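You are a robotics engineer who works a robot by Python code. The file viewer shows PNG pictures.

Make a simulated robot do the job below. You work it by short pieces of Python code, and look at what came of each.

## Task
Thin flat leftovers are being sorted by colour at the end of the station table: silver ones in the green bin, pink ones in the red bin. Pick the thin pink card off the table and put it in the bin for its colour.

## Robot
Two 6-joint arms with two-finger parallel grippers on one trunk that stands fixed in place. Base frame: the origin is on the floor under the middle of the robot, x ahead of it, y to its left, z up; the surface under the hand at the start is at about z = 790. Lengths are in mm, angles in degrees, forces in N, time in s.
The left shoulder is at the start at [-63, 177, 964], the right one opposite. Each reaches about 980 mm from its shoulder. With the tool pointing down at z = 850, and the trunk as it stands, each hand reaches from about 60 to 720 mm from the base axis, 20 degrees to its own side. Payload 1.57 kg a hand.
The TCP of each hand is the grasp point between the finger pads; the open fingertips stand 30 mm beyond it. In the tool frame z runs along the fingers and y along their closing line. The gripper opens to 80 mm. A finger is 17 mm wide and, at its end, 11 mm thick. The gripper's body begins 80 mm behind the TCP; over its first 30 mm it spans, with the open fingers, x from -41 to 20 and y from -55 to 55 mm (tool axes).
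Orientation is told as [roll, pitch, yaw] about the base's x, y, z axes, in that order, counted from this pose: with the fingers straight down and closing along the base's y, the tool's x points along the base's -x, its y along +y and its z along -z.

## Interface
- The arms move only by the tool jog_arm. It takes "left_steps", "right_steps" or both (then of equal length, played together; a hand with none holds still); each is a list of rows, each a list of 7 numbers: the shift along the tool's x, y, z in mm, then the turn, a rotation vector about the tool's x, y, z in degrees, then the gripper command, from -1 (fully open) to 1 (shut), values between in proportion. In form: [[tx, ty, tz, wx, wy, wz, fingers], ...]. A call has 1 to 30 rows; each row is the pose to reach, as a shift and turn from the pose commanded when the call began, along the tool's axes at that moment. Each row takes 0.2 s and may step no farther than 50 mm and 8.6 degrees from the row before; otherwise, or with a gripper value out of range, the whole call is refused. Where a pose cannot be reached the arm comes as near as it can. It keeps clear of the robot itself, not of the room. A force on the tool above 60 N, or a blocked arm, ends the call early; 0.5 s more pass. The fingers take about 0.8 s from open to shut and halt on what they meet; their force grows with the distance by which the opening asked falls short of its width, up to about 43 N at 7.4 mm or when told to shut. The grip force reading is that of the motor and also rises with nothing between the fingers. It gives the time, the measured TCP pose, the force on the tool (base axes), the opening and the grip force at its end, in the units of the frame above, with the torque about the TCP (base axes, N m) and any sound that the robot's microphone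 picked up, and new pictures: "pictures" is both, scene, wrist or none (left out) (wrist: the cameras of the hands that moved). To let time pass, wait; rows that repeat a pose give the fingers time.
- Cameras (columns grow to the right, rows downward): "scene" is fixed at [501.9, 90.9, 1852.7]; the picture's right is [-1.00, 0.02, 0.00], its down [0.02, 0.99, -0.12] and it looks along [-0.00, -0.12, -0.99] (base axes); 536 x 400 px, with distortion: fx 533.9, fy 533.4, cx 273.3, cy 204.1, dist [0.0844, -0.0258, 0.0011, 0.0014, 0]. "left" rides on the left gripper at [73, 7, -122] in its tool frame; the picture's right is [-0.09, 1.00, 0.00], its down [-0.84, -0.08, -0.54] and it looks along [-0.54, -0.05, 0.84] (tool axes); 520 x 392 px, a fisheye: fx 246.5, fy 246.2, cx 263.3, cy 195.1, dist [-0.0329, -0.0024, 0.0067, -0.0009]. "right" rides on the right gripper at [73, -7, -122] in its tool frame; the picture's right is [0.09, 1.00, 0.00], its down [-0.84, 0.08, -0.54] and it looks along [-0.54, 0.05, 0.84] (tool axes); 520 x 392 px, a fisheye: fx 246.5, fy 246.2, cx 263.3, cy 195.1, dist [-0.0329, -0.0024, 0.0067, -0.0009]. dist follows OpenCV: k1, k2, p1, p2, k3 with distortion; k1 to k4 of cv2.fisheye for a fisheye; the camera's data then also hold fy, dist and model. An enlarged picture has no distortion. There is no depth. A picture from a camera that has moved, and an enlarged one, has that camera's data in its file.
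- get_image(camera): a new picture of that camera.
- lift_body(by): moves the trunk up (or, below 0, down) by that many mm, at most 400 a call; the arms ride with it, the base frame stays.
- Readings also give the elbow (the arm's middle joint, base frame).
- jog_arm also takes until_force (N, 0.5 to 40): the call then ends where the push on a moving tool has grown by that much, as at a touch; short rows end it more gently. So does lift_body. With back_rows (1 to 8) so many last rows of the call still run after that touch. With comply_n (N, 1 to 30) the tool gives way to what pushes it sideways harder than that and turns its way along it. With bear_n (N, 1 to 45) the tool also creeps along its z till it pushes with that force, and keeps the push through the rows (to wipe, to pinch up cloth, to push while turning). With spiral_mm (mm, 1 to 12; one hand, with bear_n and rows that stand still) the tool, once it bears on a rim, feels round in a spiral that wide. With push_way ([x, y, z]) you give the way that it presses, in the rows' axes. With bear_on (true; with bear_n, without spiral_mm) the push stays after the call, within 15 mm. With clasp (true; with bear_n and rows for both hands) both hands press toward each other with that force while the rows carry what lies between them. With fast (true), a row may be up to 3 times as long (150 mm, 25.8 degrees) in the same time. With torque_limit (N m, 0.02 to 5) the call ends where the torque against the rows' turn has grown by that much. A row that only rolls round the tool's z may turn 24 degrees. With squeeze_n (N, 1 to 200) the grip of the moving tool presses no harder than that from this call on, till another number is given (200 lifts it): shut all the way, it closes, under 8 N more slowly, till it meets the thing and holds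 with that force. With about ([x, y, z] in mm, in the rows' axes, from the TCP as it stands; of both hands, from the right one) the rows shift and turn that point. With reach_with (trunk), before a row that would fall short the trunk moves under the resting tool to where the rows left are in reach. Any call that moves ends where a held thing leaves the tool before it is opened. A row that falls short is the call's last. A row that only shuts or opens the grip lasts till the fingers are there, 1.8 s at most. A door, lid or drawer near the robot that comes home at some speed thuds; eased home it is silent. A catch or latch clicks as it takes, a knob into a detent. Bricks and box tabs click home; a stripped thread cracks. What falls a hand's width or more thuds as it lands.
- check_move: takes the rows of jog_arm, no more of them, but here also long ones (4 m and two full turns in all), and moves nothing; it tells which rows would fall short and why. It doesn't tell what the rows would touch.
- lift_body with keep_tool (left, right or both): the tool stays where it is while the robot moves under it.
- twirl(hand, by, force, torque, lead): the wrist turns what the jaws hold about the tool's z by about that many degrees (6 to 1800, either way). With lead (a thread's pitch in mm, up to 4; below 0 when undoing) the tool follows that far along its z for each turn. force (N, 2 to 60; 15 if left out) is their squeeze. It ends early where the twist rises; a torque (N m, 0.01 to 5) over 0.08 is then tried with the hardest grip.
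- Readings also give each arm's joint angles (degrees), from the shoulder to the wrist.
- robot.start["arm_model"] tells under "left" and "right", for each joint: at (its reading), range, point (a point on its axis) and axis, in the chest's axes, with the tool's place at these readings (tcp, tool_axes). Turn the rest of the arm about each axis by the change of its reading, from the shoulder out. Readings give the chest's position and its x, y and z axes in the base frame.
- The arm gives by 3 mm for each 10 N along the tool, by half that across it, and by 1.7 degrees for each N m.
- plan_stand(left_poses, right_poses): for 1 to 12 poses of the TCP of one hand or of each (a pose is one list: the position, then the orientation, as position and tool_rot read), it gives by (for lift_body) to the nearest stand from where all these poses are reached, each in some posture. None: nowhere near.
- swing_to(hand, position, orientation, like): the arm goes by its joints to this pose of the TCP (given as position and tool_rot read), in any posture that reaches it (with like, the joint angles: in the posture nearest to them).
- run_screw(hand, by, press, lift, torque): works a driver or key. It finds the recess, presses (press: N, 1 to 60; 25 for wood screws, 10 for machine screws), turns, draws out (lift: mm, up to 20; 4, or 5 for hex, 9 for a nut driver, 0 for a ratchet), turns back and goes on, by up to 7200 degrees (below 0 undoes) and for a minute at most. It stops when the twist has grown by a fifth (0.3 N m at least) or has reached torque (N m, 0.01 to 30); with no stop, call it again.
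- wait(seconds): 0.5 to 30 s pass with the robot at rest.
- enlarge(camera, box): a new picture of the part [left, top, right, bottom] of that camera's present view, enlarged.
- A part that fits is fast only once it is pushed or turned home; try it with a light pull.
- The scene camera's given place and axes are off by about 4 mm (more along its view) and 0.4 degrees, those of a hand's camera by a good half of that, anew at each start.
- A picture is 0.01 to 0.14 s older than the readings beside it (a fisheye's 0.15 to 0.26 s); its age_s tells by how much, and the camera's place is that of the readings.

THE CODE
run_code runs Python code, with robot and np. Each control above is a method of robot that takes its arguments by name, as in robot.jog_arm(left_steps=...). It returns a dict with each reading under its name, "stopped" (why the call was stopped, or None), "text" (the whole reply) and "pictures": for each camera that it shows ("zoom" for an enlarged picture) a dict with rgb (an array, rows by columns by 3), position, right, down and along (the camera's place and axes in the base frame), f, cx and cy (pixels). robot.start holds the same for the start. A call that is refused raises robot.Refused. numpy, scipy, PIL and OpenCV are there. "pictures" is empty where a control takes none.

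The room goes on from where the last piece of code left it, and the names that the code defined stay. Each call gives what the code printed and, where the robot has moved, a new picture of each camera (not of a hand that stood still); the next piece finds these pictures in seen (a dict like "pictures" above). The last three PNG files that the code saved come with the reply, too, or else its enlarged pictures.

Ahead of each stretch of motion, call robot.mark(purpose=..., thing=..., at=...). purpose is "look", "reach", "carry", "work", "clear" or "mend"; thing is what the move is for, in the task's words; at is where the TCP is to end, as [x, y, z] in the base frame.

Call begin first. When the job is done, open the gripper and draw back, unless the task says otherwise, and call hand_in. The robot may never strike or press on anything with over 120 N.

Request:
begin()

```text
The code runs in /workdir/runs/start0.
time: 0.0
left_position: [510.7, 263.1, 1118.1]
left_tool_rot: [0.0, 0.0, 0.0]
left_ft_force: [0.3, -1.0, 0.8]
left_moment: [-0.02, -0.01, 0.04]
left_opening: 80.3
left_gripper_force: 0.1
left_joint angles: [9.7, 22.8, 0.0, 62.7, 1.6, 80.9, -9.9]
left_elbow: [113.5, 197.3, 1253.6]
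right_position: [533.4, -184.2, 1160.6]
right_tool_rot: [-0.1, 0.0, 0.0]
right_ft_force: [0.3, -0.2, 0.0]
right_moment: [-0.03, 0.0, -0.03]
right_opening: 80.1
right_gripper_force: 0.0
right_joint angles: [0.8, 37.3, 0.0, 42.3, 0.1, 80.7, -0.8]
right_elbow: [188.0, -180.9, 1200.4]
trunk travel left (down, up): [-248.0, 80.0]
chest position: [-92.6, -0.2, 968.9]
chest axes: [[0.9869, -0.0002, -0.1611], [0.0002, 1.0, 0.0], [0.1611, 0.0, 0.9869]]
at 0 s; pictures: scene, right, left
```

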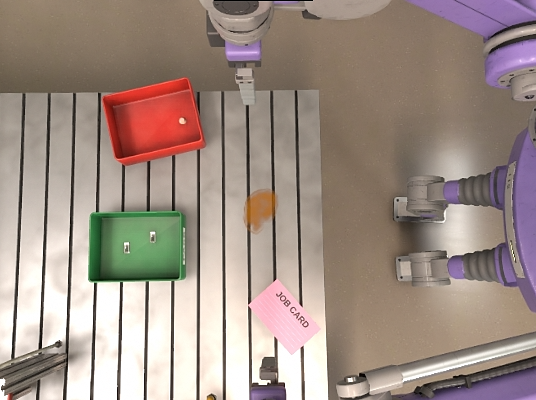

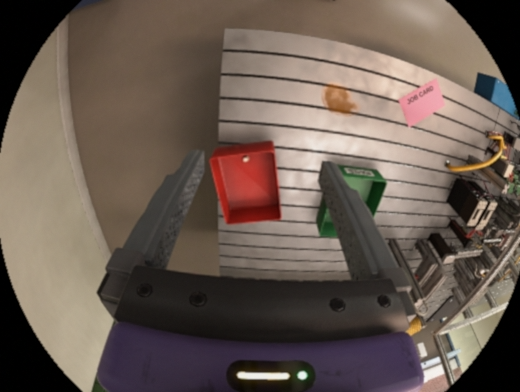

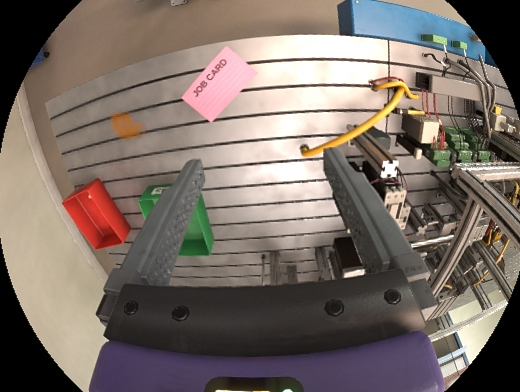

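```python
from PIL import Image
import cv2
print(robot.start.keys())
print(robot.start['arm_model'])
for k,p in robot.start['pictures'].items():
    print(k,{a:b for a,b in p.items() if a!='rgb'})
z1=robot.enlarge(camera='scene',box=[230,260,350,370])
print(z1['text'])
print({a:b for a,b in z1['pictures']['zoom'].items() if a!='rgb'},z1['pictures']['zoom']['rgb'].shape)
z2=robot.enlarge(camera='scene',box=[70,60,230,300])
z3=robot.enlarge(camera='left',box=[160,20,290,135])
```

```text
dict_keys(['stopped', 'text', 'time', 'left_position', 'left_tool_rot', 'left_ft_force', 'left_moment', 'left_opening', 'left_gripper_force', 'left_joint angles', 'left_elbow', 'right_position', 'right_tool_rot', 'right_ft_force', 'right_moment', 'right_opening', 'right_gripper_force', 'right_joint angles', 'right_elbow', 'trunk travel left (down, up)', 'chest position', 'chest axes', 'pictures', 'arm_model'])
{'left': {'at': [9.72, 22.83, 0.0, 62.66, 1.58, 80.86, -9.85], 'range': [[-129.0, 129.0], [-52.0, 84.0], [0.0, 0.0], [28.0, 167.0], [-164.0, 164.0], [-115.0, 115.0], [-172.0, 172.0]], 'point': [[30.0, 176.6, -161.9], [30.0, 176.6, 0.0], [69.4, 183.3, 94.9], [161.3, 199.0, 316.3], [438.7, 246.5, 461.8], [537.2, 263.4, 461.8], [547.7, 263.4, 397.6]], 'axis': [[0.0, 0.0, 1.0], [0.0, 0.0, 0.0], [0.0, 0.0, 0.0], [0.0, 0.0, 0.0], [-0.9857, -0.1688, 0.0], [-0.1687, 0.9853, -0.0275], [-0.1612, 0.0, 0.9869]], 'slides': [False, False, False, False, False, False, False], 'tcp': [572.7, 263.4, 244.7], 'tool_axes': [[-0.9869, 0.0002, -0.1612], [0.0002, 1.0, 0.0001], [0.1612, 0.0, -0.9869]]}, 'right': {'at': [0.79, 37.33, 0.0, 42.26, 0.13, 80.7, -0.79], 'range': [[-129.0, 129.0], [-52.0, 84.0], [0.0, 0.0], [28.0, 167.0], [-164.0, 164.0], [-115.0, 115.0], [-172.0, 172.0]], 'point': [[30.0, -176.6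, -161.9], [30.0, -176.6, 0.0], [92.4, -177.4, 81.9], [238.1, -179.4, 272.9], [451.1, -182.4, 507.4], [551.1, -183.8, 507.4], [561.6, -183.8, 443.2]], 'axis': [[0.0, 0.0, -1.0], [0.0, 0.0, 0.0], [0.0, 0.0, 0.0], [0.0, 0.0, 0.0], [0.9999, -0.0138, 0.0], [0.0138, 0.9999, 0.0022], [0.1615, -0.0001, -0.9869]], 'slides': [False, False, False, False, False, False, False], 'tcp': [586.6, -183.8, 290.3], 'tool_axes': [[-0.9869, 0.0002, -0.1615], [0.0002, 1.0, 0.0], [0.1615, -0.0001, -0.9869]]}}
scene {'position': array([ 501.9,   90.9, 1852.7]), 'right': array([-0.9997,  0.0231,  0.    ]), 'down': array([ 0.0229,  0.9926, -0.119 ]), 'along': array([-0.0027, -0.119 , -0.9929]), 'f': 533.9, 'cx': 273.3, 'cy': 204.1, 'fy': 533.4, 'dist': array([ 0.0844, -0.0258,  0.0011,  0.0014,  0.    ]), 'model': 'radial', 'age_s': 0.034}
right {'position': array([ 460.5, -189.3, 1282.1]), 'right': array([-9.110e-02,  9.959e-01, -5.000e-04]), 'down': array([0.8367, 0.0768, 0.5422]), 'along': array([ 0.54  ,  0.049 , -0.8402]), 'f': 246.5, 'cx': 263.3, 'cy': 195.1, 'fy': 246.2, 'dist': array([-0.0329, -0.0024,  0.0067, -0.0009]), 'model': 'fisheye', 'age_s': 0.227}
left {'position': array([ 439.5,  269.1, 1239.1]), 'right': array([ 9.250e-02,  9.957e-01, -8.000e-04]), 'down': array([ 0.8367, -0.0772,  0.5422]), 'along': array([ 0.5398, -0.0507, -0.8403]), 'f': 246.5, 'cx': 263.3, 'cy': 195.1, 'fy': 246.2, 'dist': array([-0.0329, -0.0024,  0.0067, -0.0009]), 'model': 'fisheye', 'age_s': 0.22}
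3.63 times; it has an f, cx and cy of its own
{'position': array([ 501.9,   90.9, 1852.7]), 'right': array([-0.9997,  0.0231,  0.    ]), 'down': array([ 0.0229,  0.9926, -0.119 ]), 'along': array([-0.0027, -0.119 , -0.9929]), 'f': 1940.1, 'cx': 207.6, 'cy': -202.6, 'age_s': 0.034} (396, 536, 3)
at 0 s; pictures: 002_zoom.png, 003_zoom.png, 004_zoom.png
```

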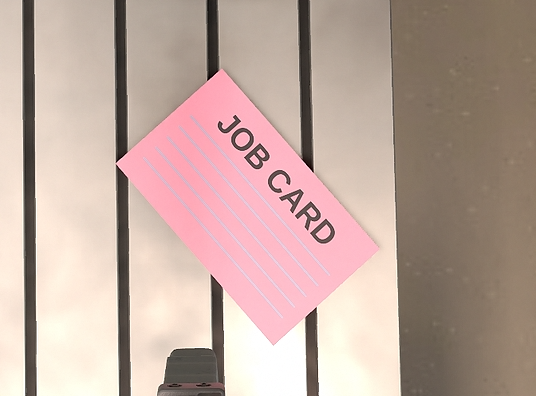

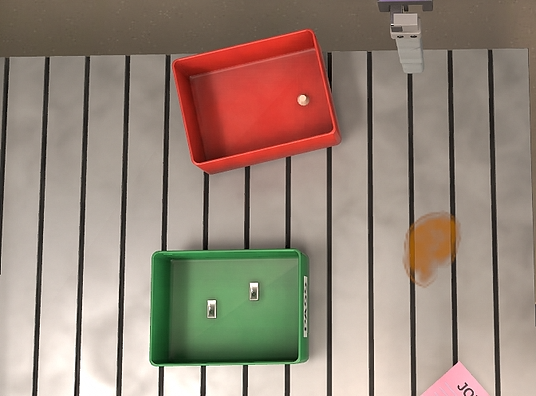

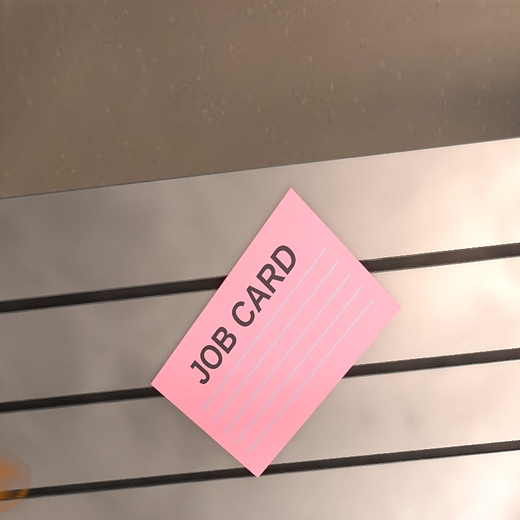

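```python
def ray(p,uv):
    uv=np.array(uv,float).reshape(-1,1,2)
    K=np.array([[p['f'],0,p['cx']],[0,p.get('fy',p['f']),p['cy']],[0,0,1.]])
    if p.get('model')=='fisheye':
        n=cv2.fisheye.undistortPoints(uv,K,np.array(p['dist'],float)).reshape(-1,2)
    elif p.get('model')=='radial':
        n=cv2.undistortPoints(uv,K,np.array(p['dist'],float)).reshape(-1,2)
    else:
        n=(uv.reshape(-1,2)-[p['cx'],p['cy']])/p['f']
    d=n[:,:1]*np.array(p['right'])+n[:,1:]*np.array(p['down'])+np.array(p['along'])
    return d/np.linalg.norm(d,axis=1,keepdims=True)
def onz(p,uv,z):
    d=ray(p,uv);o=np.array(p['position'])
    return o+d*((z-o[2])/d[:,2:])
def tri(obs):
    A=np.zeros((3,3));b=np.zeros(3);L=[]
    for p,uv in obs:
        d=ray(p,uv)[0];o=np.array(p['position']);M=np.eye(3)-np.outer(d,d);A+=M;b+=M@o;L.append((M,o))
    x=np.linalg.solve(A,b)
    return x,[float(np.linalg.norm(M@(x-o))) for M,o in L]
def proj(p,X):
    X=np.array(X,float).reshape(-1,3)-np.array(p['position'])
    c=np.stack([X@p['right'],X@p['down'],X@p['along']],1)
    K=np.array([[p['f'],0,p['cx']],[0,p.get('fy',p['f']),p['cy']],[0,0,1.]])
    if p.get('model')=='fisheye':
        return cv2.fisheye.projectPoints(c.reshape(-1,1,3),np.zeros(3),np.zeros(3),K,np.array(p['dist'],float))[0].reshape(-1,2)
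    return cv2.projectPoints(c,np.zeros(3),np.zeros(3),K,np.array(p.get('dist',[0]*5),float))[0].reshape(-1,2)
np.set_printoptions(precision=1,suppress=True)
S=z1['pictures']['zoom'];Lz=z3['pictures']['zoom']
sc=[(222,68.5),(380.5,249),(274,345.5),(116,163)]
lc=[(151,384),(291,188),(400,307),(259,477)]
C=[]
for a,b in zip(sc,lc):
    x,e=tri([(S,a),(Lz,b)]);print(x,e);C.append(x)
C=np.array(C)
print([np.linalg.norm(C[i]-C[(i+1)%4]) for i in range(4)])
for z in (785,790,795):
    c=onz(S,sc,z);print(z,c,[np.linalg.norm(c[i]-c[(i+1)%4]) for i in range(4)])
    c=onz(Lz,lc,z);print(z,c,[np.linalg.norm(c[i]-c[(i+1)%4]) for i in range(4)])
print('edge',onz(S,[(390,0),(401,395)],790),onz(Lz,[(0,198),(519,138)],790))
z4=robot.enlarge(camera='right',box=[380,60,470,140])
z5=robot.enlarge(camera='right',box=[190,120,310,240])
z6=robot.enlarge(camera='scene',box=[300,140,536,400])
```

```text
[495.4 111.9 798.8] [0.796331400158552, 0.7963314001586194]
[413.7 208.4 802.8] [0.7653468620402135, 0.7653468620402073]
[470.7 256.5 804.2] [0.06544883155541181, 0.06544883155543316]
[553.3 161.  796.1] [0.6795358949309571, 0.6795358949308563]
[np.float64(126.46078675927137), np.float64(74.67382119545171), np.float64(126.5354052631451), np.float64(75.8822655639628)]
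785 [[494.6 111.9 785. ]
 [411.4 210.3 785. ]
 [470.2 259.6 785. ]
 [553.2 161.3 785. ]] [np.float64(128.7829446385944), np.float64(76.7506435916452), np.float64(128.65866984197683), np.float64(76.68101274075227)]
785 [[497.9 107.3 785. ]
 [413.5 206.  785. ]
 [472.1 256.  785. ]
 [556.7 158.6 785. ]] [np.float64(129.91999027331545), np.float64(77.03284746235346), np.float64(128.9830462541033), np.float64(78.03730675163165)]
790 [[494.6 111.8 790. ]
 [411.9 209.7 790. ]
 [470.4 258.8 790. ]
 [553.  161.  790. ]] [np.float64(128.17985882498294), np.float64(76.39122313837348), np.float64(128.05616600268692), np.float64(76.32191836620534)]
790 [[497.3 109.1 790. ]
 [413.7 206.7 790. ]
 [471.7 256.1 790. ]
 [555.4 159.8 790. ]] [np.float64(128.48946846894066), np.float64(76.18465491156782), np.float64(127.5628409441044), np.float64(77.17805430997086)]
795 [[494.6 111.7 795. ]
 [412.3 209.2 795. ]
 [470.5 258.  795. ]
 [552.8 160.7 795. ]] [np.float64(127.5767730113714), np.float64(76.03180268510171), np.float64(127.45366216339694), np.float64(75.9628239916584)]
795 [[496.7 110.8 795. ]
 [414.  207.4 795. ]
 [471.4 256.3 795. ]
 [554.1 161.1 795. ]] [np.float64(127.05894666456595), np.float64(75.3364623607822), np.float64(126.14263563410545), np.float64(76.31880186831008)]
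edge [[402.2  77.  790. ]
 [403.5 286.  790. ]] [[404.1  58.  790. ]
 [404.3 322.1 790. ]]
at 0 s; pictures: 005_zoom.png, 006_zoom.png, 007_zoom.png
```

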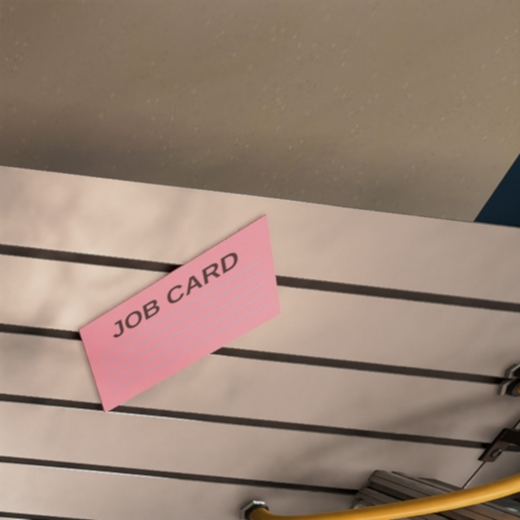

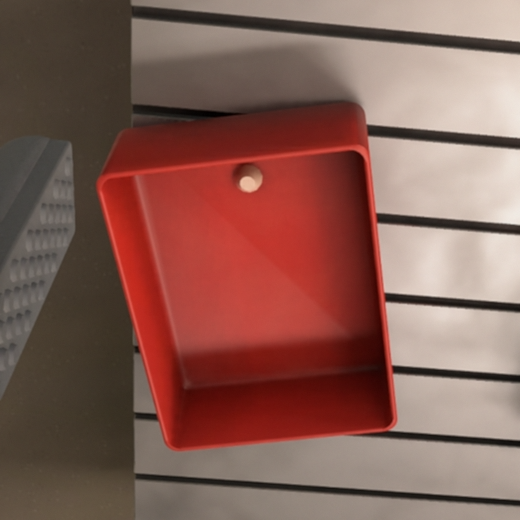

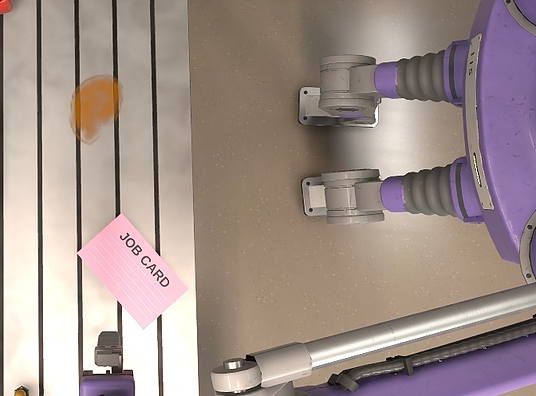

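```python
z7=robot.enlarge(camera='scene',box=[90,70,220,170])
z8=robot.enlarge(camera='left',box=[50,170,140,260])
z9=robot.enlarge(camera='scene',box=[195,20,300,115])
```

```text
at 0 s; pictures: 008_zoom.png, 009_zoom.png, 010_zoom.png
```

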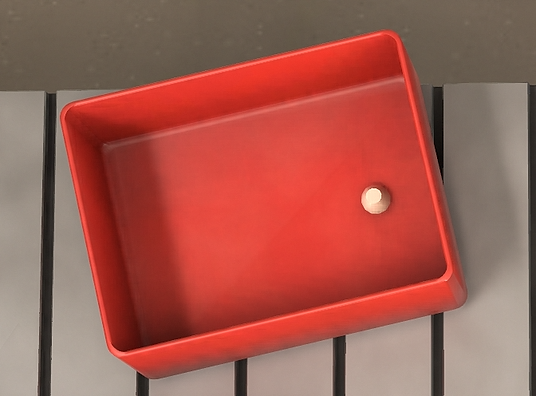

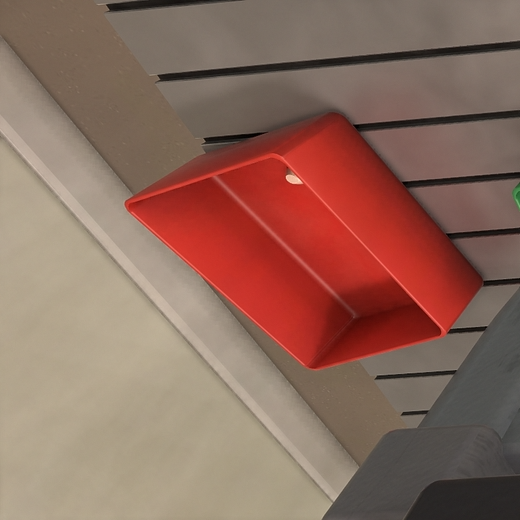

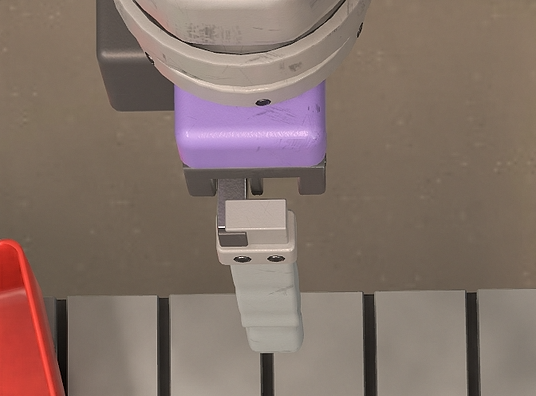

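```python
S7=z7['pictures']['zoom'];L8=z8['pictures']['zoom'];R5=z5['pictures']['zoom'];R4=z4['pictures']['zoom']
rim=[]
for a,b,c in [((397,35),(101,179),(127,205)),((450,277),(365,150),(279,155)),((113,353),(394,428),(446,335)),((63,108),(169,447),(312,368))]:
    x,e=tri([(S7,a),(R5,b),(L8,c)]);print('rim',x,e);rim.append(x)
rim=np.array(rim);print([np.linalg.norm(rim[i]-rim[(i+1)%4]) for i in range(4)],rim.mean(0))
print('thing',tri([(S7,(374,195)),(R5,(247,183))]))
print('floor corner',tri([(S7,(104,144)),(R5,(187,386)),(L8,(356,316))]))
for a,b,c in zip(sc,lc,[(79,329),(265,214),(281,313),(105,411)]):
    print(tri([(S,a),(Lz,b),(R4,c)]))
from scipy.spatial.transform import Rotation as Rot, Slerp
R0=np.diag([-1.,1,-1])
def rpy2R(r): return Rot.from_euler('xyz',r,degrees=True).as_matrix()@R0
def R2rpy(R): return Rot.from_matrix(R@R0.T).as_euler('xyz',degrees=True)
def side(head,pitch,up=1):
    h,p=np.radians([head,pitch])
    z=np.array([np.cos(h)*np.cos(p),np.sin(h)*np.cos(p),-np.sin(p)])
    y=up*np.array([np.cos(h)*np.sin(p),np.sin(h)*np.sin(p),np.cos(p)])
    return np.stack([np.cross(y,z),y,z],1)
def row(p0,Ra,p,R,g):
    return [*map(float,Ra.T@(np.array(p,float)-p0)),*map(float,Rot.from_matrix(Ra.T@R).as_rotvec(degrees=True)),float(g)]
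st=robot.start
P={h:np.array(st[h+'_position'],float) for h in('left','right')}
RR={h:rpy2R(st[h+'_tool_rot']) for h in('left','right')}
for h,pos,head,pit,up in [('right',[368,170,800],0,5,1),('right',[368,170,800],0,5,-1),('right',[368,170,800],25,5,1),('right',[368,170,800],25,5,-1),('right',[368,100,800],0,5,-1),('left',[368,200,800],0,5,1),('left',[368,240,800],-45,5,1),('left',[368,220,800],-20,5,1)]:
    r=robot.check_move(**{h+'_steps':[row(P[h],RR[h],pos,side(head,pit,up),0)]})
    print(h,pos,head,pit,up,r['text'])
```

```text
rim [ 660.6 -272.8  857.3] [3.61767496104362, 1.0121448450290793, 2.6783240399680235]
rim [ 635.3 -153.1  855.6] [2.7322985334226213, 1.4862771126400214, 1.5933989637707306]
rim [ 795.9 -119.1  855.1] [2.350657520286939, 0.6936563977139265, 2.405039157770748]
rim [ 822.3 -240.9  853.3] [2.746431968808162, 1.1788985438946376, 2.6060459611213758]
[np.float64(122.37971831059367), np.float64(164.18530137532863), np.float64(124.69301750610094), np.float64(164.89127793702744)] [ 728.5 -196.5  855.3]
thing (array([ 675.8, -206.7,  817.3]), [0.1211720108859265, 0.12117201088591562])
floor corner (array([ 817.2, -237.5,  802.5]), [3.468451767230594, 1.6988053253411937, 2.466981534089497])
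(array([497.1, 110.9, 794.2]), [2.5547963666043456, 0.44255809144310093, 2.7736747563382056])
(array([414.7, 208. , 791.7]), [3.0769879170949275, 1.4188961563327191, 3.6287938618480946])
(array([472.6, 257.1, 792.4]), [2.477723827964334, 1.3900256610152097, 3.1485464774340426])
(array([554.8, 160.4, 792.1]), [1.9691887782003312, 0.06695527448375105, 1.904933834696324])
right [368, 170, 800] 0 5 1 right hand would fall short: row 1 (row 1: joint 3 at its end (1 is at the shoulder); short by 63.0 mm and 14.0 degrees; the last pose is in reach with the trunk moved by -50.0 mm; with reach_with the robot looks for a place from which the rows are in reach)
right [368, 170, 800] 0 5 -1 right hand would fall short: row 1 (row 1: joint 3 at its end (1 is at the shoulder); short by 31.0 mm and 7.0 degrees; the last pose is in reach with the trunk moved by -50.0 mm; with reach_with the robot looks for a place from which the rows are in reach)
right [368, 170, 800] 25 5 1 right hand would fall short: row 1 (row 1: joint 3 at its end (1 is at the shoulder); short by 76.0 mm and 15.0 degrees; the last pose is in reach with the trunk moved by -100.0 mm; with reach_with the robot looks for a place from which the rows are in reach)
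right [368, 170, 800] 25 5 -1 right hand would fall short: row 1 (row 1: joint 3 at its end (1 is at the shoulder); short by 77.0 mm and 20.0 degrees; the last pose is in reach with the trunk moved by -100.0 mm; with reach_with the robot looks for a place from which the rows are in reach)
right [368, 100, 800] 0 5 -1 right hand would fall short: row 1 (row 1: joint 3 at its end (1 is at the shoulder); short by 61.0 mm and 14.0 degrees; the last pose is in reach with the trunk moved by -100.0 mm; with reach_with the robot looks for a place from which the rows are in reach)
left [368, 200, 800] 0 5 1 left hand would fall short: row 1 (row 1: joint 3 at its end (1 is at the shoulder); short by 76.0 mm and 25.0 degrees; the last pose is in reach with the trunk moved by -150.0 mm; with reach_with the robot looks for a place from which the rows are in reach)
left [368, 240, 800] -45 5 1 left hand would fall short: row 1 (row 1: joint 3 at its end (1 is at the shoulder); short by 67.0 mm and 28.0 degrees; the last pose is in reach with the trunk moved by -100.0 mm; with reach_with the robot looks for a place from which the rows are in reach)
left [368, 220, 800] -20 5 1 left hand would fall short: row 1 (row 1: joint 3 at its end (1 is at the shoulder); short by 78.0 mm and 28.0 degrees; the last pose is in reach with the trunk moved by -150.0 mm; with reach_with the robot looks for a place from which the rows are in reach)
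at 0 s; pictures: scene
```

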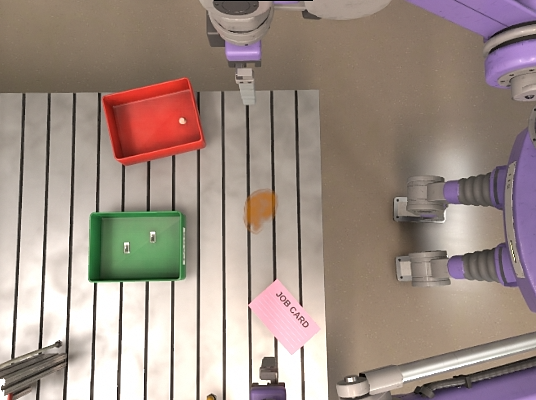

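```python
def pose(p,R): return [*map(float,p),*map(float,R2rpy(R))]
Lp=[[495,171,822,0,0,-50],[445,160,822,0,0,0],[480,260,950,0,0,0]]
for y in (120,150,180):
  for pit in (0,3):
    Rp=[pose([315,y,795],side(0,pit,-1)),pose([368,y,793],side(0,pit,-1)),pose([368,y,850],side(0,5,-1)),pose([690,-204,880],side(12,42,-1)),pose([670,-208,980],side(12,42,-1))]
    r=robot.plan_stand(left_poses=Lp,right_poses=Rp);print(y,pit,r['text'])
print(Rp)
```

```text
120 0 by: -200.0
120 3 by: -200.0
150 0 by: -200.0
150 3 by: -100.0
180 0 by: -100.0
180 3 by: -100.0
[[315.0, 180.0, 795.0, -87.00000000000001, 0.0, 90.0], [368.0, 180.0, 793.0, -87.00000000000001, 0.0, 90.0], [368.0, 180.0, 850.0, -85.0, 0.0, 90.0], [690.0, -204.0, 880.0, -48.00000000000001, 0.0, 102.0], [670.0, -208.0, 980.0, -48.00000000000001, 0.0, 102.0]]
at 0 s; pictures: scene
```

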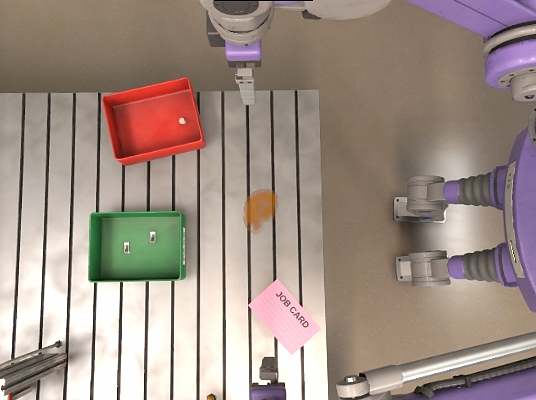

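```python
def ik(hand,p,R,cp,ca):
    # returns j1,j2,j4,j5,j6,j7 (unsigned conventions of my own for 5,7) and points in base
    A=np.array(ca).T; sgn=1 if hand=='left' else -1
    pc=A.T@(np.array(p,float)-cp);Rc=A.T@R
    w=pc-220*Rc[:,2]; sh=np.array([30,sgn*176.6,0])
    d=w-sh; yaw=np.arctan2(d[1],d[0]); er=np.array([np.cos(yaw),np.sin(yaw),0]); ez=np.array([0,0,1.]); et=np.cross(ez,er)
    r=np.hypot(d[0],d[1])-100; h=d[2]; D=np.hypot(r,h); a,b=343.2,316.8
    th=np.arctan2(r,h)
    j2=th-np.arccos(np.clip((a*a+D*D-b*b)/(2*a*D),-1,1)); j4=th+np.arccos(np.clip((b*b+D*D-a*a)/(2*b*D),-1,1))
    z=Rc[:,2]; j6=np.arccos(z@er); j5=np.arctan2(z@et,-z@ez)
    ax=np.cross(er,z);ax/=np.linalg.norm(ax)
    j7=np.arctan2(np.cross(ax,Rc[:,1])@z,ax@Rc[:,1])
    el=sh+a*(np.sin(j2)*er+np.cos(j2)*ez)
    pts=np.array([sh,el,w-100*er,w,pc])@A.T+cp
    return np.degrees([yaw*sgn,j2,j4,j5,j6,j7]),pts,D
cp=np.array(st['chest position']);ca=st['chest axes']
for h in P: print(ik(h,P[h],RR[h],cp,ca),st[h+'_joint angles'],st[h+'_elbow'])
for dz in (-100,-150,-200):
    c=cp+[0,0,dz];print('dz',dz)
    for nm,h,p,R in [('Ltouch','left',[495,171,822],rpy2R([0,0,-50])),('Lend','left',[445,170,822],rpy2R([0,0,0])),('pre','right',[318,170,795],side(0,2,-1)),('grasp','right',[368,170,793],side(0,2,-1)),('rel','right',[690,-204,880],side(12,42,-1))]:
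        j,pts,D=ik(h,p,R,c,ca);print(nm,j,round(D),pts[1],pts[2],pts[3])
```

```text
(array([ 9.7, 22.5, 62.9, -1.6, 80.9,  9.9]), array([[ -63. ,  176.4,  964.1],
       [ 115.9,  198.6, 1256.1],
       [ 413.4,  246.2, 1354. ],
       [ 510.7,  263.1, 1338.1],
       [ 510.7,  263.1, 1118.1]]), np.float64(619.5311767443204)) [9.7, 22.8, 0.0, 62.7, 1.6, 80.9, -9.9] [113.5, 197.3, 1253.6]
(array([ 0.8, 37.6, 42.1,  0. , 80.7, -0.8]), array([[ -63. , -176.8,  964.1],
       [ 187.2, -179.6, 1198.9],
       [ 434.7, -182.5, 1396.7],
       [ 533.4, -183.8, 1380.6],
       [ 533.4, -184.2, 1160.6]]), np.float64(659.4818832501394)) [0.8, 37.3, 0.0, 42.3, 0.1, 80.7, -0.8] [188.0, -180.9, 1200.4]
dz -100
Ltouch [ -0.6  18.8 100.8   0.1  80.7  49.4] 499 [  98.7  175.3 1166.8] [ 396.3  172.  1058.1] [ 495.  171. 1042.]
Lend [ -0.8  11.1 104.5   0.1  80.7  -0.8] 453 [  56.4  175.5 1185.8] [ 346.3  171.4 1058.1] [ 445.  170. 1042.]
pre [-64.   37.4 165.9 -98.1  64.3   3.5] 288 [  71.    10.6 1118.4] [ 54.9  80.1 809.7] [ 98.1 170.  802.7]
grasp [-57.8  37.6 161.5 -98.6  58.1   4.6] 311 [  91.     0.4 1114.4] [ 95.5  85.4 809.3] [148.1 170.  800.7]
rel [   6.2   25.9   99.5   24.1   36.5 -121.4] 529 [ 133.8 -193.1 1144.7] [ 431.9 -227.1 1043.2] [ 530.  -238.  1027.2]
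dz -150
Ltouch [-0.6 16.5 92.6  0.1 80.7 49.4] 520 [  86.2  175.4 1123.1] [ 396.3  172.1 1058.1] [ 495.  171. 1042.]
Lend [-0.8  8.3 95.9  0.1 80.7 -0.8] 477 [  40.6  175.7 1141.2] [ 346.3  171.4 1058.1] [ 445.  170. 1042.]
pre [-65.1  27.1 156.6 -98.   65.3   3.4] 283 [  51.2  -34.9 1104.9] [ 56.6  79.3 809.5] [ 98.1 170.  802.7]
grasp [-58.7  28.1 152.9 -98.5  59.    4.4] 306 [  68.5  -38.8 1099.5] [ 96.9  84.5 809. ] [148.1 170.  800.7]
rel [   6.3   23.7   91.5   24.2   36.6 -121.6] 548 [ 122.7 -192.  1102.3] [ 431.9 -226.9 1043.2] [ 530.  -238.  1027.2]
dz -200
Ltouch [-0.6 15.3 84.   0.1 80.7 49.4] 545 [  80.   175.4 1076.1] [ 396.3  172.1 1058.1] [ 495.  171. 1042.]
Lend [-0.8  6.7 87.2  0.1 80.7 -0.8] 504 [  31.6  175.8 1094. ] [ 346.3  171.4 1058.1] [ 445.  170. 1042.]
pre [-66.2  17.4 146.2 -97.9  66.4   3.2] 286 [  30.7  -82.6 1080.5] [ 58.3  78.5 809.2] [ 98.1 170.  802.7]
grasp [-59.7  19.1 143.3 -98.4  60.    4.2] 310 [  45.2  -79.7 1075. ] [ 98.4  83.6 808.8] [148.1 170.  800.7]
rel [   6.4   22.6   83.    24.4   36.6 -121.7] 570 [ 117.4 -191.6 1055.6] [ 432.  -226.8 1043.2] [ 530.  -238.  1027.2]
at 0 s; pictures: none, as the robot has not moved
```

```python
robot.mark(purpose='reach',thing='thin pink card',at=[511,263,968])
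r=robot.lift_body(by=-150);print(r['text']);last=r
```

```text
time: 2.8
left_position: [511.4, 262.6, 969.1]
left_tool_rot: [0.0, 0.0, 0.0]
left_ft_force: [0.3, 1.3, 0.4]
left_moment: [0.05, 0.04, 0.01]
left_opening: 80.3
left_gripper_force: 0.1
left_joint angles: [10.1, 22.4, 0.0, 56.7, 2.2, 77.6, -10.4]
left_elbow: [121.6, 201.3, 1097.6]
right_position: [534.8, -184.5, 978.6]
right_tool_rot: [0.2, 3.2, 0.0]
right_ft_force: [-0.1, 0.8, -0.9]
right_moment: [0.0, 0.01, 0.0]
right_opening: 80.1
right_gripper_force: 0.1
right_joint angles: [0.8, 40.4, 0.0, 38.9, 0.2, 80.6, -0.8]
right_elbow: [203.7, -180.3, 1022.6]
trunk travel left (down, up): [-98.0, 230.0]
chest position: [-100.4, 0.8, 821.2]
chest axes: [[0.976, 0.0, -0.2177], [0.0, 1.0, -0.0001], [0.2177, 0.0001, 0.976]]
at 3 s; pictures: scene, right, left
```

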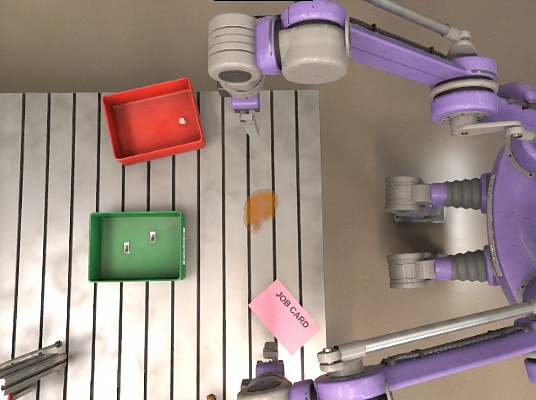

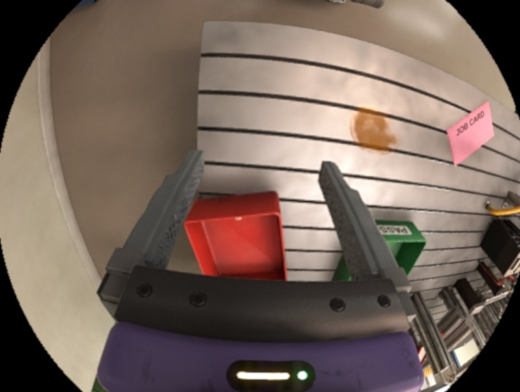

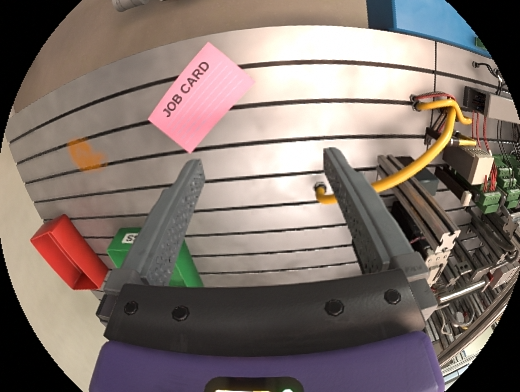

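```python
za=robot.enlarge(camera='left',box=[135,25,270,160])['pictures']['zoom']
def card_quad(p,show=False):
    im=p['rgb'].astype(int)
    m=((im[...,0]-im[...,1]>35)&(im[...,2]-im[...,1]>0)&(im[...,1]>80)).astype(np.uint8)
    m=cv2.morphologyEx(m,cv2.MORPH_CLOSE,np.ones((5,5),np.uint8))
    cs,_=cv2.findContours(m,cv2.RETR_EXTERNAL,cv2.CHAIN_APPROX_NONE)
    c=max(cs,key=cv2.contourArea)
    return c.reshape(-1,2)
for z in (790,793,796):
    X=onz(za,card_quad(za),z);rect=cv2.minAreaRect(X[:,:2].astype(np.float32));print(z,rect,cv2.boxPoints(rect))
def upd(r):
    global cp,ca
    for h in('left','right'):
        if h+'_position' in r:
            P[h]=np.array(r[h+'_position'],float);RR[h]=rpy2R(r[h+'_tool_rot'])
    if 'chest position' in r: cp=np.array(r['chest position']);ca=r['chest axes']
upd(last)
def ease(n):
    t=np.arange(1,n+1)/n
    return 0.7*(3*t**2-2*t**3)+0.3*t
def bez(pts,s):
    pts=[np.array(p,float) for p in pts]
    while len(pts)>1: pts=[a*(1-s)+b*s for a,b in zip(pts[:-1],pts[1:])]
    return pts[0]
def slerp(Ra,Rb,s): return Ra@Rot.from_rotvec(Rot.from_matrix(Ra.T@Rb).as_rotvec()*s).as_matrix()
def g_of(op): return 1-op/40
n=22
Rpre=side(5,2,-1)
pathR=[(bez([P['right'],[440,-80,975],[322,120,900],[318,160,796]],s),slerp(RR['right'],Rpre,s),g_of(80-50*s)) for s in ease(n)]
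pathL=[(bez([P['left'],[497,185,930],[494,172,880],[494,172,838]],s),slerp(RR['left'],rpy2R([0,0,-49.5]),min(1,s*1.1)),g_of(80-44*s)) for s in ease(n)]
rowsR=[row(P['right'],RR['right'],*q) for q in pathR];rowsL=[row(P['left'],RR['left'],*q) for q in pathL]
for a,b in zip(pathR,pathL):
    j,pts,D=ik('right',a[0],a[1],cp,ca);print(a[0],j,round(D),pts[1],pts[3])
print(robot.check_move(left_steps=rowsL,right_steps=rowsR)['text'])
zb=robot.enlarge(camera='scene',box=[320,130,536,330])
```

```text
790 ((484.6641845703125, 183.83004760742188), (78.1381607055664, 130.6791229248047), 40.518524169921875) [[412.5 208.1]
 [497.4 108.8]
 [556.8 159.5]
 [471.9 258.9]]
793 ((484.2132568359375, 184.69931030273438), (77.35810852050781, 129.37448120117188), 40.51851272583008) [[412.8 208.7]
 [496.8 110.4]
 [555.6 160.7]
 [471.6 259. ]]
796 ((483.7623291015625, 185.56857299804688), (76.57803344726562, 128.0698699951172), 40.51854705810547) [[413.1 209.4]
 [496.3 112. ]
 [554.5 161.8]
 [471.3 259.1]]
[ 529.7 -178.8  978.3] [-0.1 30.3 48.4 -1.  79.3 -1. ] 652 [ 162.2 -175.5 1066.4] [ 536.9 -175.  1198.2]
[ 522.3 -170.3  977.7] [-1.8 24.6 53.  -3.1 77.4 -0.8] 640 [ 136.  -171.2 1088.3] [ 521.9 -160.  1197.5]
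[ 512.7 -159.   976.5] [-4.2 19.1 57.1 -6.  75.2 -0.2] 624 [ 108.8 -167.6 1106.8] [ 502.4 -140.9 1195.5]
[ 501.2 -144.8  974.6] [-7.2 13.8 60.8 -9.6 72.7  0.9] 605 [  80.5 -165.5 1122.4] [ 478.8 -118.1 1191.8]
[ 488.  -128.   971.5] [-11.    8.6  64.5 -14.2  70.3   2.6] 583 [  51.8 -166.  1135. ] [ 451.3  -92.2 1185.5]
[ 473.4 -108.5  967.3] [-15.6   3.7  68.2 -19.7  68.2   5. ] 558 [  24.3 -169.8 1144.3] [ 420.5  -64.1 1176.2]
[457.7 -86.9 961.7] [-20.8  -0.7  72.2 -26.1  66.8   8. ] 531 [  -0.2 -177.3 1150.5] [ 387.3  -34.6 1163.5]
[441.3 -63.4 954.7] [-26.6  -4.4  76.4 -33.2  66.2  11.4] 503 [ -19.7 -187.6 1153.8] [ 352.3   -4.7 1147.1]
[424.7 -38.7 946.2] [-32.8  -7.3  81.1 -40.7  66.6  14.7] 474 [ -32.6 -199.3 1154.9] [ 316.7   24.6 1127.1]
[408.2 -13.4 936.2] [-39.   -9.1  86.4 -48.2  67.8  17.3] 444 [ -38.4 -209.9 1154.6] [ 281.5   52.3 1103.6]
[392.4  11.9 925. ] [-44.9  -9.7  92.3 -55.4  69.4  18.8] 416 [ -37.5 -216.7 1153.8] [ 247.6   77.4 1077.2]
[377.5  36.5 912.6] [-50.2  -9.2  98.8 -62.1  71.   19.2] 389 [ -31.6 -217.8 1153. ] [ 216.2   99.4 1048.3]
[364.1  59.7 899.3] [-54.6  -7.5 105.7 -68.3  72.2  18.5] 364 [ -22.5 -212.4 1152.4] [ 188.   117.6 1017.8]
[352.3  81.  885.4] [-58.1  -4.9 112.9 -74.1  72.6  17.1] 342 [ -11.9 -200.8 1151.8] [163.6 131.8 986.5]
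[342.3  99.9 871.3] [-60.6  -1.6 120.2 -79.4  72.1  15.1] 322 [  -0.9 -183.9 1150.5] [143.4 142.  955.2]
[334.3 116.1 857.2] [-62.3   2.3 127.3 -84.2  70.9  13. ] 306 [   9.8 -163.4 1148. ] [127.5 148.3 925. ]
[328.1 129.5 843.6] [-63.3   6.5 134.1 -88.5  69.   10.9] 292 [  20.  -141.3 1143.7] [115.7 151.3 896.5]
[323.7 140.1 830.8] [-63.6  10.6 140.3 -92.3  66.6   9.1] 281 [  29.7 -119.3 1137.8] [107.7 151.5 870.6]
[320.9 148.1 819.3] [-63.5  14.5 145.8 -95.7  64.    7.7] 273 [  38.6  -99.  1130.7] [102.7 149.7 847.8]
[319.2 153.9 809.4] [-63.   17.9 150.4 -98.6  61.4   6.7] 267 [  46.7  -81.7 1123. ] [100.1 146.8 828.8]
[318.3 157.7 801.5] [ -62.5   20.7  154.  -100.9   59.2    6. ] 263 [  53.4  -68.3 1115.9] [ 99.1 143.5 813.9]
[318. 160. 796.] [ -62.    22.6  156.5 -102.5   57.5    5.7] 260 [  58.4  -59.1 1110.3] [ 99.  140.8 803.7]
every row is in reach
at 3 s; pictures: scene, 029_zoom.png, 031_zoom.png
```

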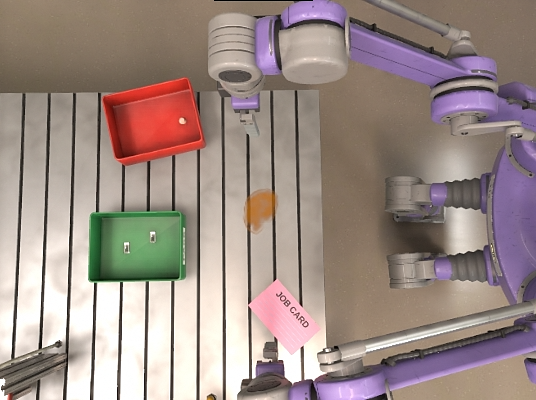

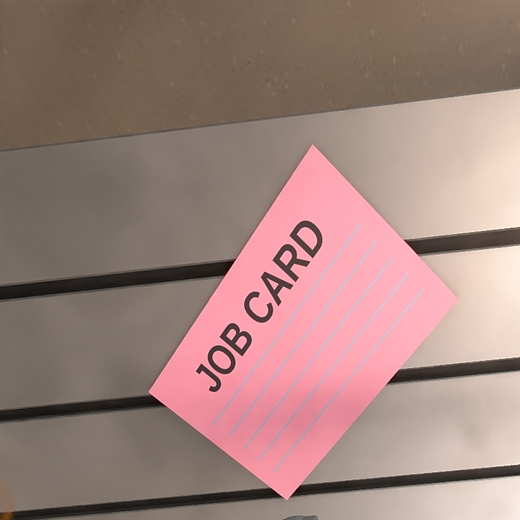

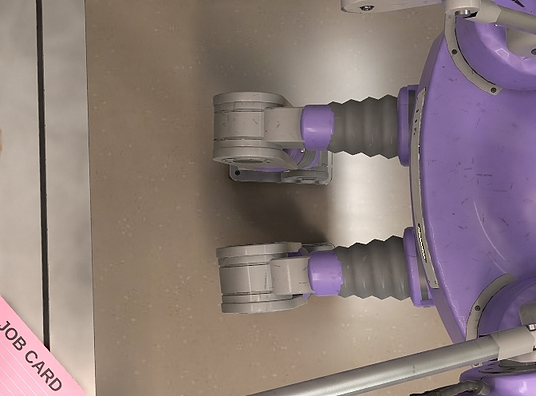

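```python
HEAD=8
n=20
Rpre=side(HEAD,2,-1)
cc=np.array([484.2,184.8]);a0=-49.5;u=np.array([np.cos(np.radians(a0)),np.sin(np.radians(a0))])
pt=cc+14*u;print(pt)
pathR=[(bez([P['right'],[410,-150,975],[338,-50,830],[335,85,800]],s),slerp(RR['right'],Rpre,s),g_of(80-48*s)) for s in ease(n)]
pathL=[(bez([P['left'],[497,190,935],[*pt,885],[*pt,838]],s),slerp(RR['left'],rpy2R([0,0,a0]),s),g_of(80-44*s)) for s in ease(n)]
rowsR=[row(P['right'],RR['right'],*q) for q in pathR];rowsL=[row(P['left'],RR['left'],*q) for q in pathL]
def dens(pts): return np.concatenate([np.linspace(a,b,15) for a,b in zip(pts[:-1],pts[1:])])
for a,b in zip(pathR,pathL):
    j,pts,D=ik('right',a[0],a[1],cp,ca);_,pl,_=ik('left',b[0],b[1],cp,ca)
    dmin=np.linalg.norm(dens(pts)[:,None]-dens(pl)[None],axis=2).min()
    print(a[0],j,pts[2],pts[3],round(dmin))
def steps(rows):
    r=np.vstack([np.zeros(7),rows]);
    return np.linalg.norm(np.diff(r[:,:3],axis=0),axis=1).max(),np.linalg.norm(np.diff(r[:,3:6],axis=0),axis=1).max()
print(steps(rowsR),steps(rowsL))
print(robot.check_move(left_steps=rowsL,right_steps=rowsR)['text'])
print(robot.check_move(right_steps=rowsR+[row(P['right'],RR['right'],[368,150,793],Rpre,0)])['text'])
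```

```text
[493.3 174.2]
[ 527.3 -182.3  978.2] [ 0.3 28.8 49.6 -1.1 79.1 -1.6] [ 436.1 -177.6 1219.8] [ 533.7 -178.  1198.1] 353
[ 516.6 -178.9  977.1] [-1.  22.1 54.9 -3.3 76.8 -2.1] [ 416.5 -169.1 1218.5] [ 514.  -167.4 1196.7] 353
[ 503.3 -174.   974.6] [-2.7 15.5 59.5 -6.2 74.  -2.6] [ 391.3 -158.6 1214.9] [ 488.8 -153.9 1193.2] 353
[ 487.9 -167.4  970.3] [-5.   9.  63.9 -9.9 70.8 -2.7] [ 361.7 -146.6 1208.1] [ 458.9 -137.9 1186.4] 353
[ 471.3 -158.9  963.8] [ -7.8   2.6  68.3 -14.5  67.3  -2.3] [ 328.5 -133.7 1197. ] [ 425.2 -120.1 1175.4] 338
[ 453.9 -148.5  954.9] [-11.3  -3.6  72.7 -20.   63.9  -1.3] [ 293.1 -120.8 1181. ] [ 388.8 -101.2 1159.6] 310
[ 436.6 -136.1  943.7] [-15.4  -9.2  77.3 -26.5  60.9   0.5] [ 256.9 -108.3 1159.9] [ 351.   -81.8 1138.9] 283
[ 419.7 -121.7  930.3] [-20.1 -14.2  82.3 -34.   58.5   3. ] [ 221.3  -96.9 1133.8] [ 313.   -62.6 1113.4] 259
[ 403.8 -105.4  915.3] [-25.1 -18.1  87.8 -42.2  56.9   5.7] [ 187.8  -86.7 1103.4] [ 276.1  -44.2 1083.7] 239
[389.2 -87.4 899.2] [-30.3 -20.8  94.  -50.7  56.2   8.3] [ 157.4  -77.7 1069.6] [ 241.6  -27.2 1050.8] 227
[376.3 -68.1 882.8] [-35.3 -21.8 101.  -58.9  56.   10.3] [ 131.   -69.7 1033.9] [ 210.6  -11.9 1016.1] 224
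[365.3 -47.8 866.7] [-39.8 -20.9 108.9 -66.7  55.9  11.4] [108.9 -62.4 997.7] [183.9   1.6 980.9] 229
[356.2 -27.  851.6] [-43.6 -18.1 117.6 -73.8  55.5  11.6] [ 91.2 -55.7 962.5] [161.9  13.3 946.7] 223
[349.   -6.1 838.2] [-46.5 -13.4 126.6 -80.3  54.6  11.3] [ 77.6 -49.3 929.8] [144.8  23.2 914.8] 215
[343.6  14.1 826.7] [-48.5  -7.6 135.5 -86.   53.1  10.6] [ 67.9 -43.5 900.6] [132.5  31.5 886.2] 210
[339.8  33.1 817.4] [-49.9  -1.4 143.5 -91.2  51.2  10. ] [ 61.5 -38.1 875.7] [124.4  38.4 861.7] 208
[337.4  50.4 810.3] [-50.6   4.3 150.  -95.8  49.1   9.5] [ 57.8 -33.3 855.4] [119.7  44.1 841.6] 203
[336.   65.2 805.3] [-51.    9.1 154.8 -99.7  47.1   9.2] [ 56.1 -29.1 839.8] [117.6  48.6 826.1] 196
[335.3  76.9 801.9] [ -51.1   12.5  158.1 -102.9   45.3    9.2] [ 55.8 -25.8 828.5] [117.   52.1 814.8] 190
[335.  85. 800.] [ -51.2   14.7  160.  -105.1   44.     9.2] [ 56.1 -23.5 821.3] [117.3  54.4 807.7] 186
(np.float64(28.463891784945424), np.float64(8.463071718808195)) (np.float64(11.282718855456386), np.float64(3.332587500000013))
every row is in reach
every row is in reach
at 3 s; pictures: scene
```

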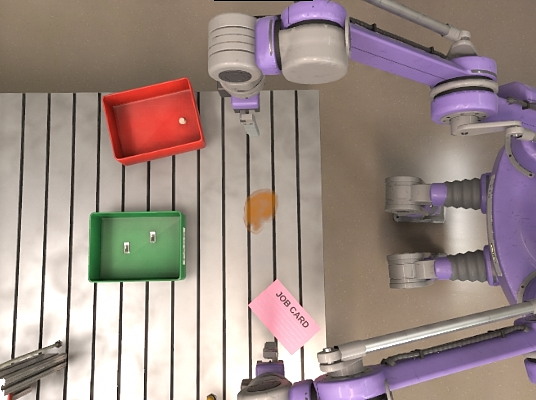

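```python
robot.mark(purpose='reach',thing='thin pink card',at=[float(pt[0]),float(pt[1]),825])
r=robot.jog_arm(left_steps=rowsL,right_steps=rowsR);print(r['text']);last=r;upd(r)
```

```text
time: 7.4
left_position: [492.5, 174.5, 837.6]
left_tool_rot: [0.3, -0.2, -49.5]
left_ft_force: [-0.3, -0.8, -0.3]
left_moment: [0.0, 0.0, 0.0]
left_opening: 36.9
left_gripper_force: 0.1
left_joint angles: [-0.2, 13.8, 0.0, 85.4, 0.0, 77.2, -49.3]
left_elbow: [80.4, 177.8, 1121.6]
right_position: [335.6, 85.1, 797.8]
right_tool_rot: [-88.2, 0.5, 98.0]
right_ft_force: [-0.5, 0.0, 0.0]
right_moment: [0.02, 0.01, -0.03]
right_opening: 30.6
right_gripper_force: 0.1
right_joint angles: [-51.0, 15.8, 0.0, 160.8, -105.5, 43.9, 9.1]
right_elbow: [60.2, -102.6, 1125.6]
left joints allow a turn about the tool's z of: [120.0, -220.0]
right joints allow a turn about the tool's z of: [160.0, -180.0]
trunk travel left (down, up): [-98.0, 230.0]
chest position: [-100.2, 0.7, 820.9]
chest axes: [[0.9759, 0.0, -0.218], [0.0, 1.0, 0.0], [0.218, 0.0, 0.9759]]
at 7 s; pictures: scene, right, left
```

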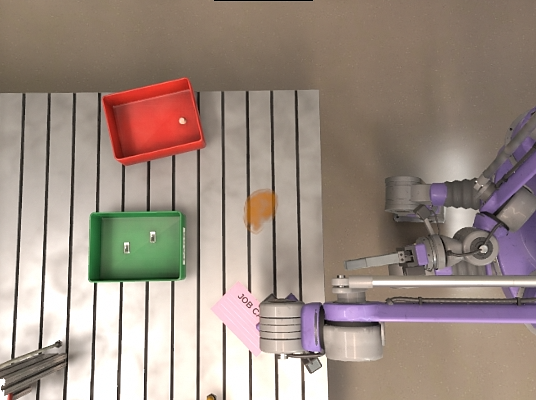

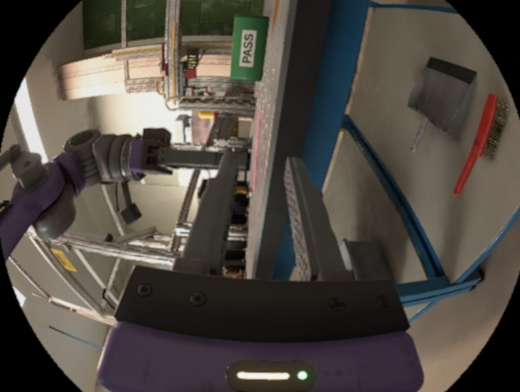

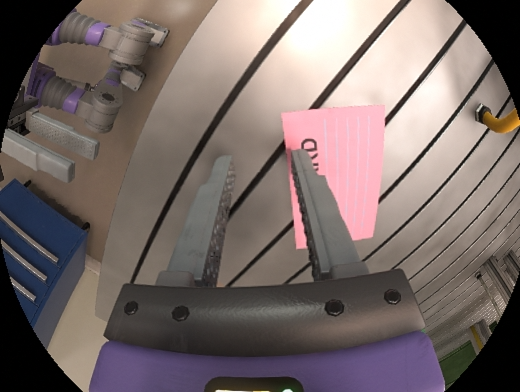

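```python
zc=robot.enlarge(camera='left',box=[250,90,420,260])['pictures']['zoom']
zd=robot.enlarge(camera='scene',box=[190,270,310,370])['pictures']['zoom']
ze=robot.enlarge(camera='right',box=[200,90,320,210])['pictures']['zoom']
```

```text
at 7 s; pictures: 038_zoom.png, 039_zoom.png, 040_zoom.png
```

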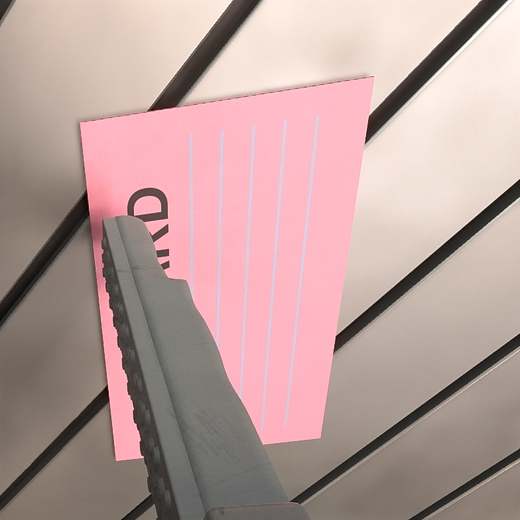

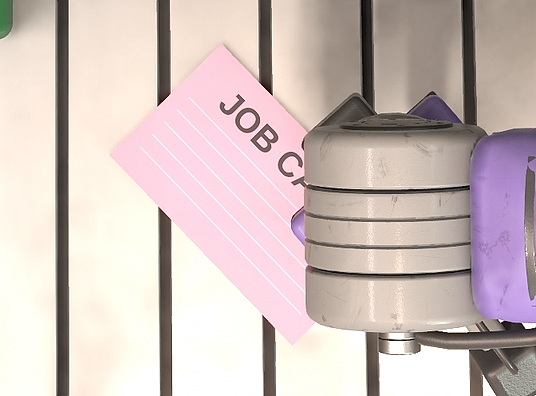

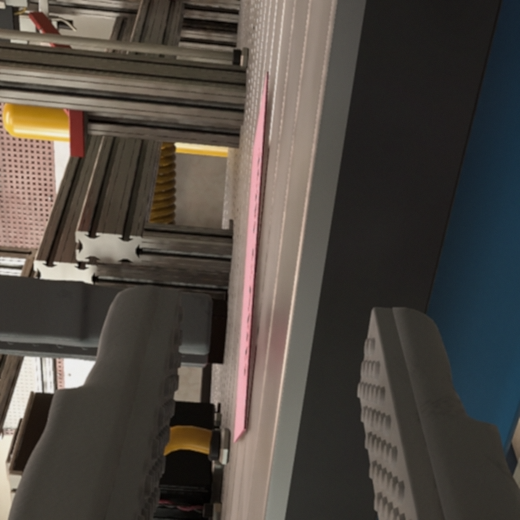

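```python
lc2=[(116,461),(80,122),(374,75),(321,438)]
print(tri([(zc,lc2[0]),(zd,(223,43))]),tri([(zc,lc2[3]),(zd,(109,152))]),tri([(zc,lc2[2]),(zd,(292,345))]))
for z in (790,793,796):
    c=onz(zc,lc2,z);print(z,c,[round(np.linalg.norm(c[i]-c[(i+1)%4]),1) for i in range(4)],c.mean(0))
    d=(c[0]-c[1])+(c[3]-c[2]);print(np.degrees(np.arctan2(d[1],d[0])))
# table edge height from the right camera (edge at x=404)
d=ray(ze,[(337,0),(301,260),(264,519)]);o=ze['position'];print(o,o+d*((404-o[0])/d[:,:1]))
print(onz(seen['left'],[(218,0),(153,92),(112,190),(98,280)],793))
```

```text
(array([571.8, 115.4, 796. ]), [2.457449924210869, 2.45744992421083]) (array([627.5, 167.5, 795.7]), [2.8222137090274613, 2.8222137090275154]) (array([538.9, 259.9, 797.6]), [1.7065751852102895, 1.7065751852101594])
790 [[578.2 112.6 790. ]
 [486.5 208.4 790. ]
 [543.1 263.  790. ]
 [635.3 167.6 790. ]] [np.float64(132.6), np.float64(78.6), np.float64(132.6), np.float64(79.3)] [560.8 187.9 790. ]
-46.10798767728461
793 [[575.9 114.8 793. ]
 [485.9 208.9 793. ]
 [541.5 262.5 793. ]
 [632.  168.8 793. ]] [np.float64(130.2), np.float64(77.2), np.float64(130.3), np.float64(77.9)] [558.8 188.7 793. ]
-46.10798767728461
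796 [[573.7 116.9 796. ]
 [485.3 209.3 796. ]
 [539.9 261.9 796. ]
 [628.8 170.  796. ]] [np.float64(127.9), np.float64(75.8), np.float64(127.9), np.float64(76.5)] [556.9 189.6 796. ]
-46.10798767728461
[224.4  -3.8 810.1] [[404.   45.  791.3]
 [404.   96.1 791.5]
 [404.  171.9 792. ]]
[[ 405.4  251.6  793. ]
 [ 400.3  173.6  793. ]
 [ 397.5   72.3  793. ]
 [ 403.8 -106.9  793. ]]
at 7 s; pictures: none, as the robot has not moved
```

```python
cc=np.array([557.5,188.5]);a0=-46.2;u=np.array([np.cos(np.radians(a0)),np.sin(np.radians(a0))])
pt=cc+14*u
robot.mark(purpose='reach',thing='thin pink card',at=[float(pt[0]),float(pt[1]),824])
pathL=[(bez([P['left'],[*pt,839],[*pt,833]],s),slerp(RR['left'],rpy2R([0,0,a0]),s),g_of(36)) for s in ease(6)]
rowsL=[row(P['left'],RR['left'],*q) for q in pathL]
r=robot.jog_arm(left_steps=rowsL);print(r['text']);last=r;upd(r)
```

```text
time: 9.1
left_position: [568.0, 178.7, 832.5]
left_tool_rot: [-0.3, 0.2, -46.3]
left_ft_force: [0.3, 0.1, 0.1]
left_moment: [0.02, -0.02, 0.03]
left_opening: 36.9
left_gripper_force: 0.1
left_joint angles: [0.3, 28.9, 0.0, 77.1, 0.1, 77.7, -46.5]
left_elbow: [157.4, 176.6, 1073.1]
right_position: [335.6, 85.0, 797.8]
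right_tool_rot: [-88.2, 0.5, 98.0]
right_ft_force: [0.0, 0.1, -0.6]
right_moment: [-0.03, 0.0, 0.03]
right_opening: 30.6
right_gripper_force: 0.1
right_joint angles: [-51.0, 15.8, 0.0, 160.8, -105.5, 43.9, 9.1]
right_elbow: [55.6, -105.1, 1124.3]
left joints allow a turn about the tool's z of: [120.0, -210.0]
trunk travel left (down, up): [-98.0, 230.0]
chest position: [-100.2, 0.7, 820.9]
chest axes: [[0.9759, 0.0, -0.2181], [0.0, 1.0, 0.0], [0.2181, 0.0, 0.9759]]
at 9 s; pictures: scene, left
```

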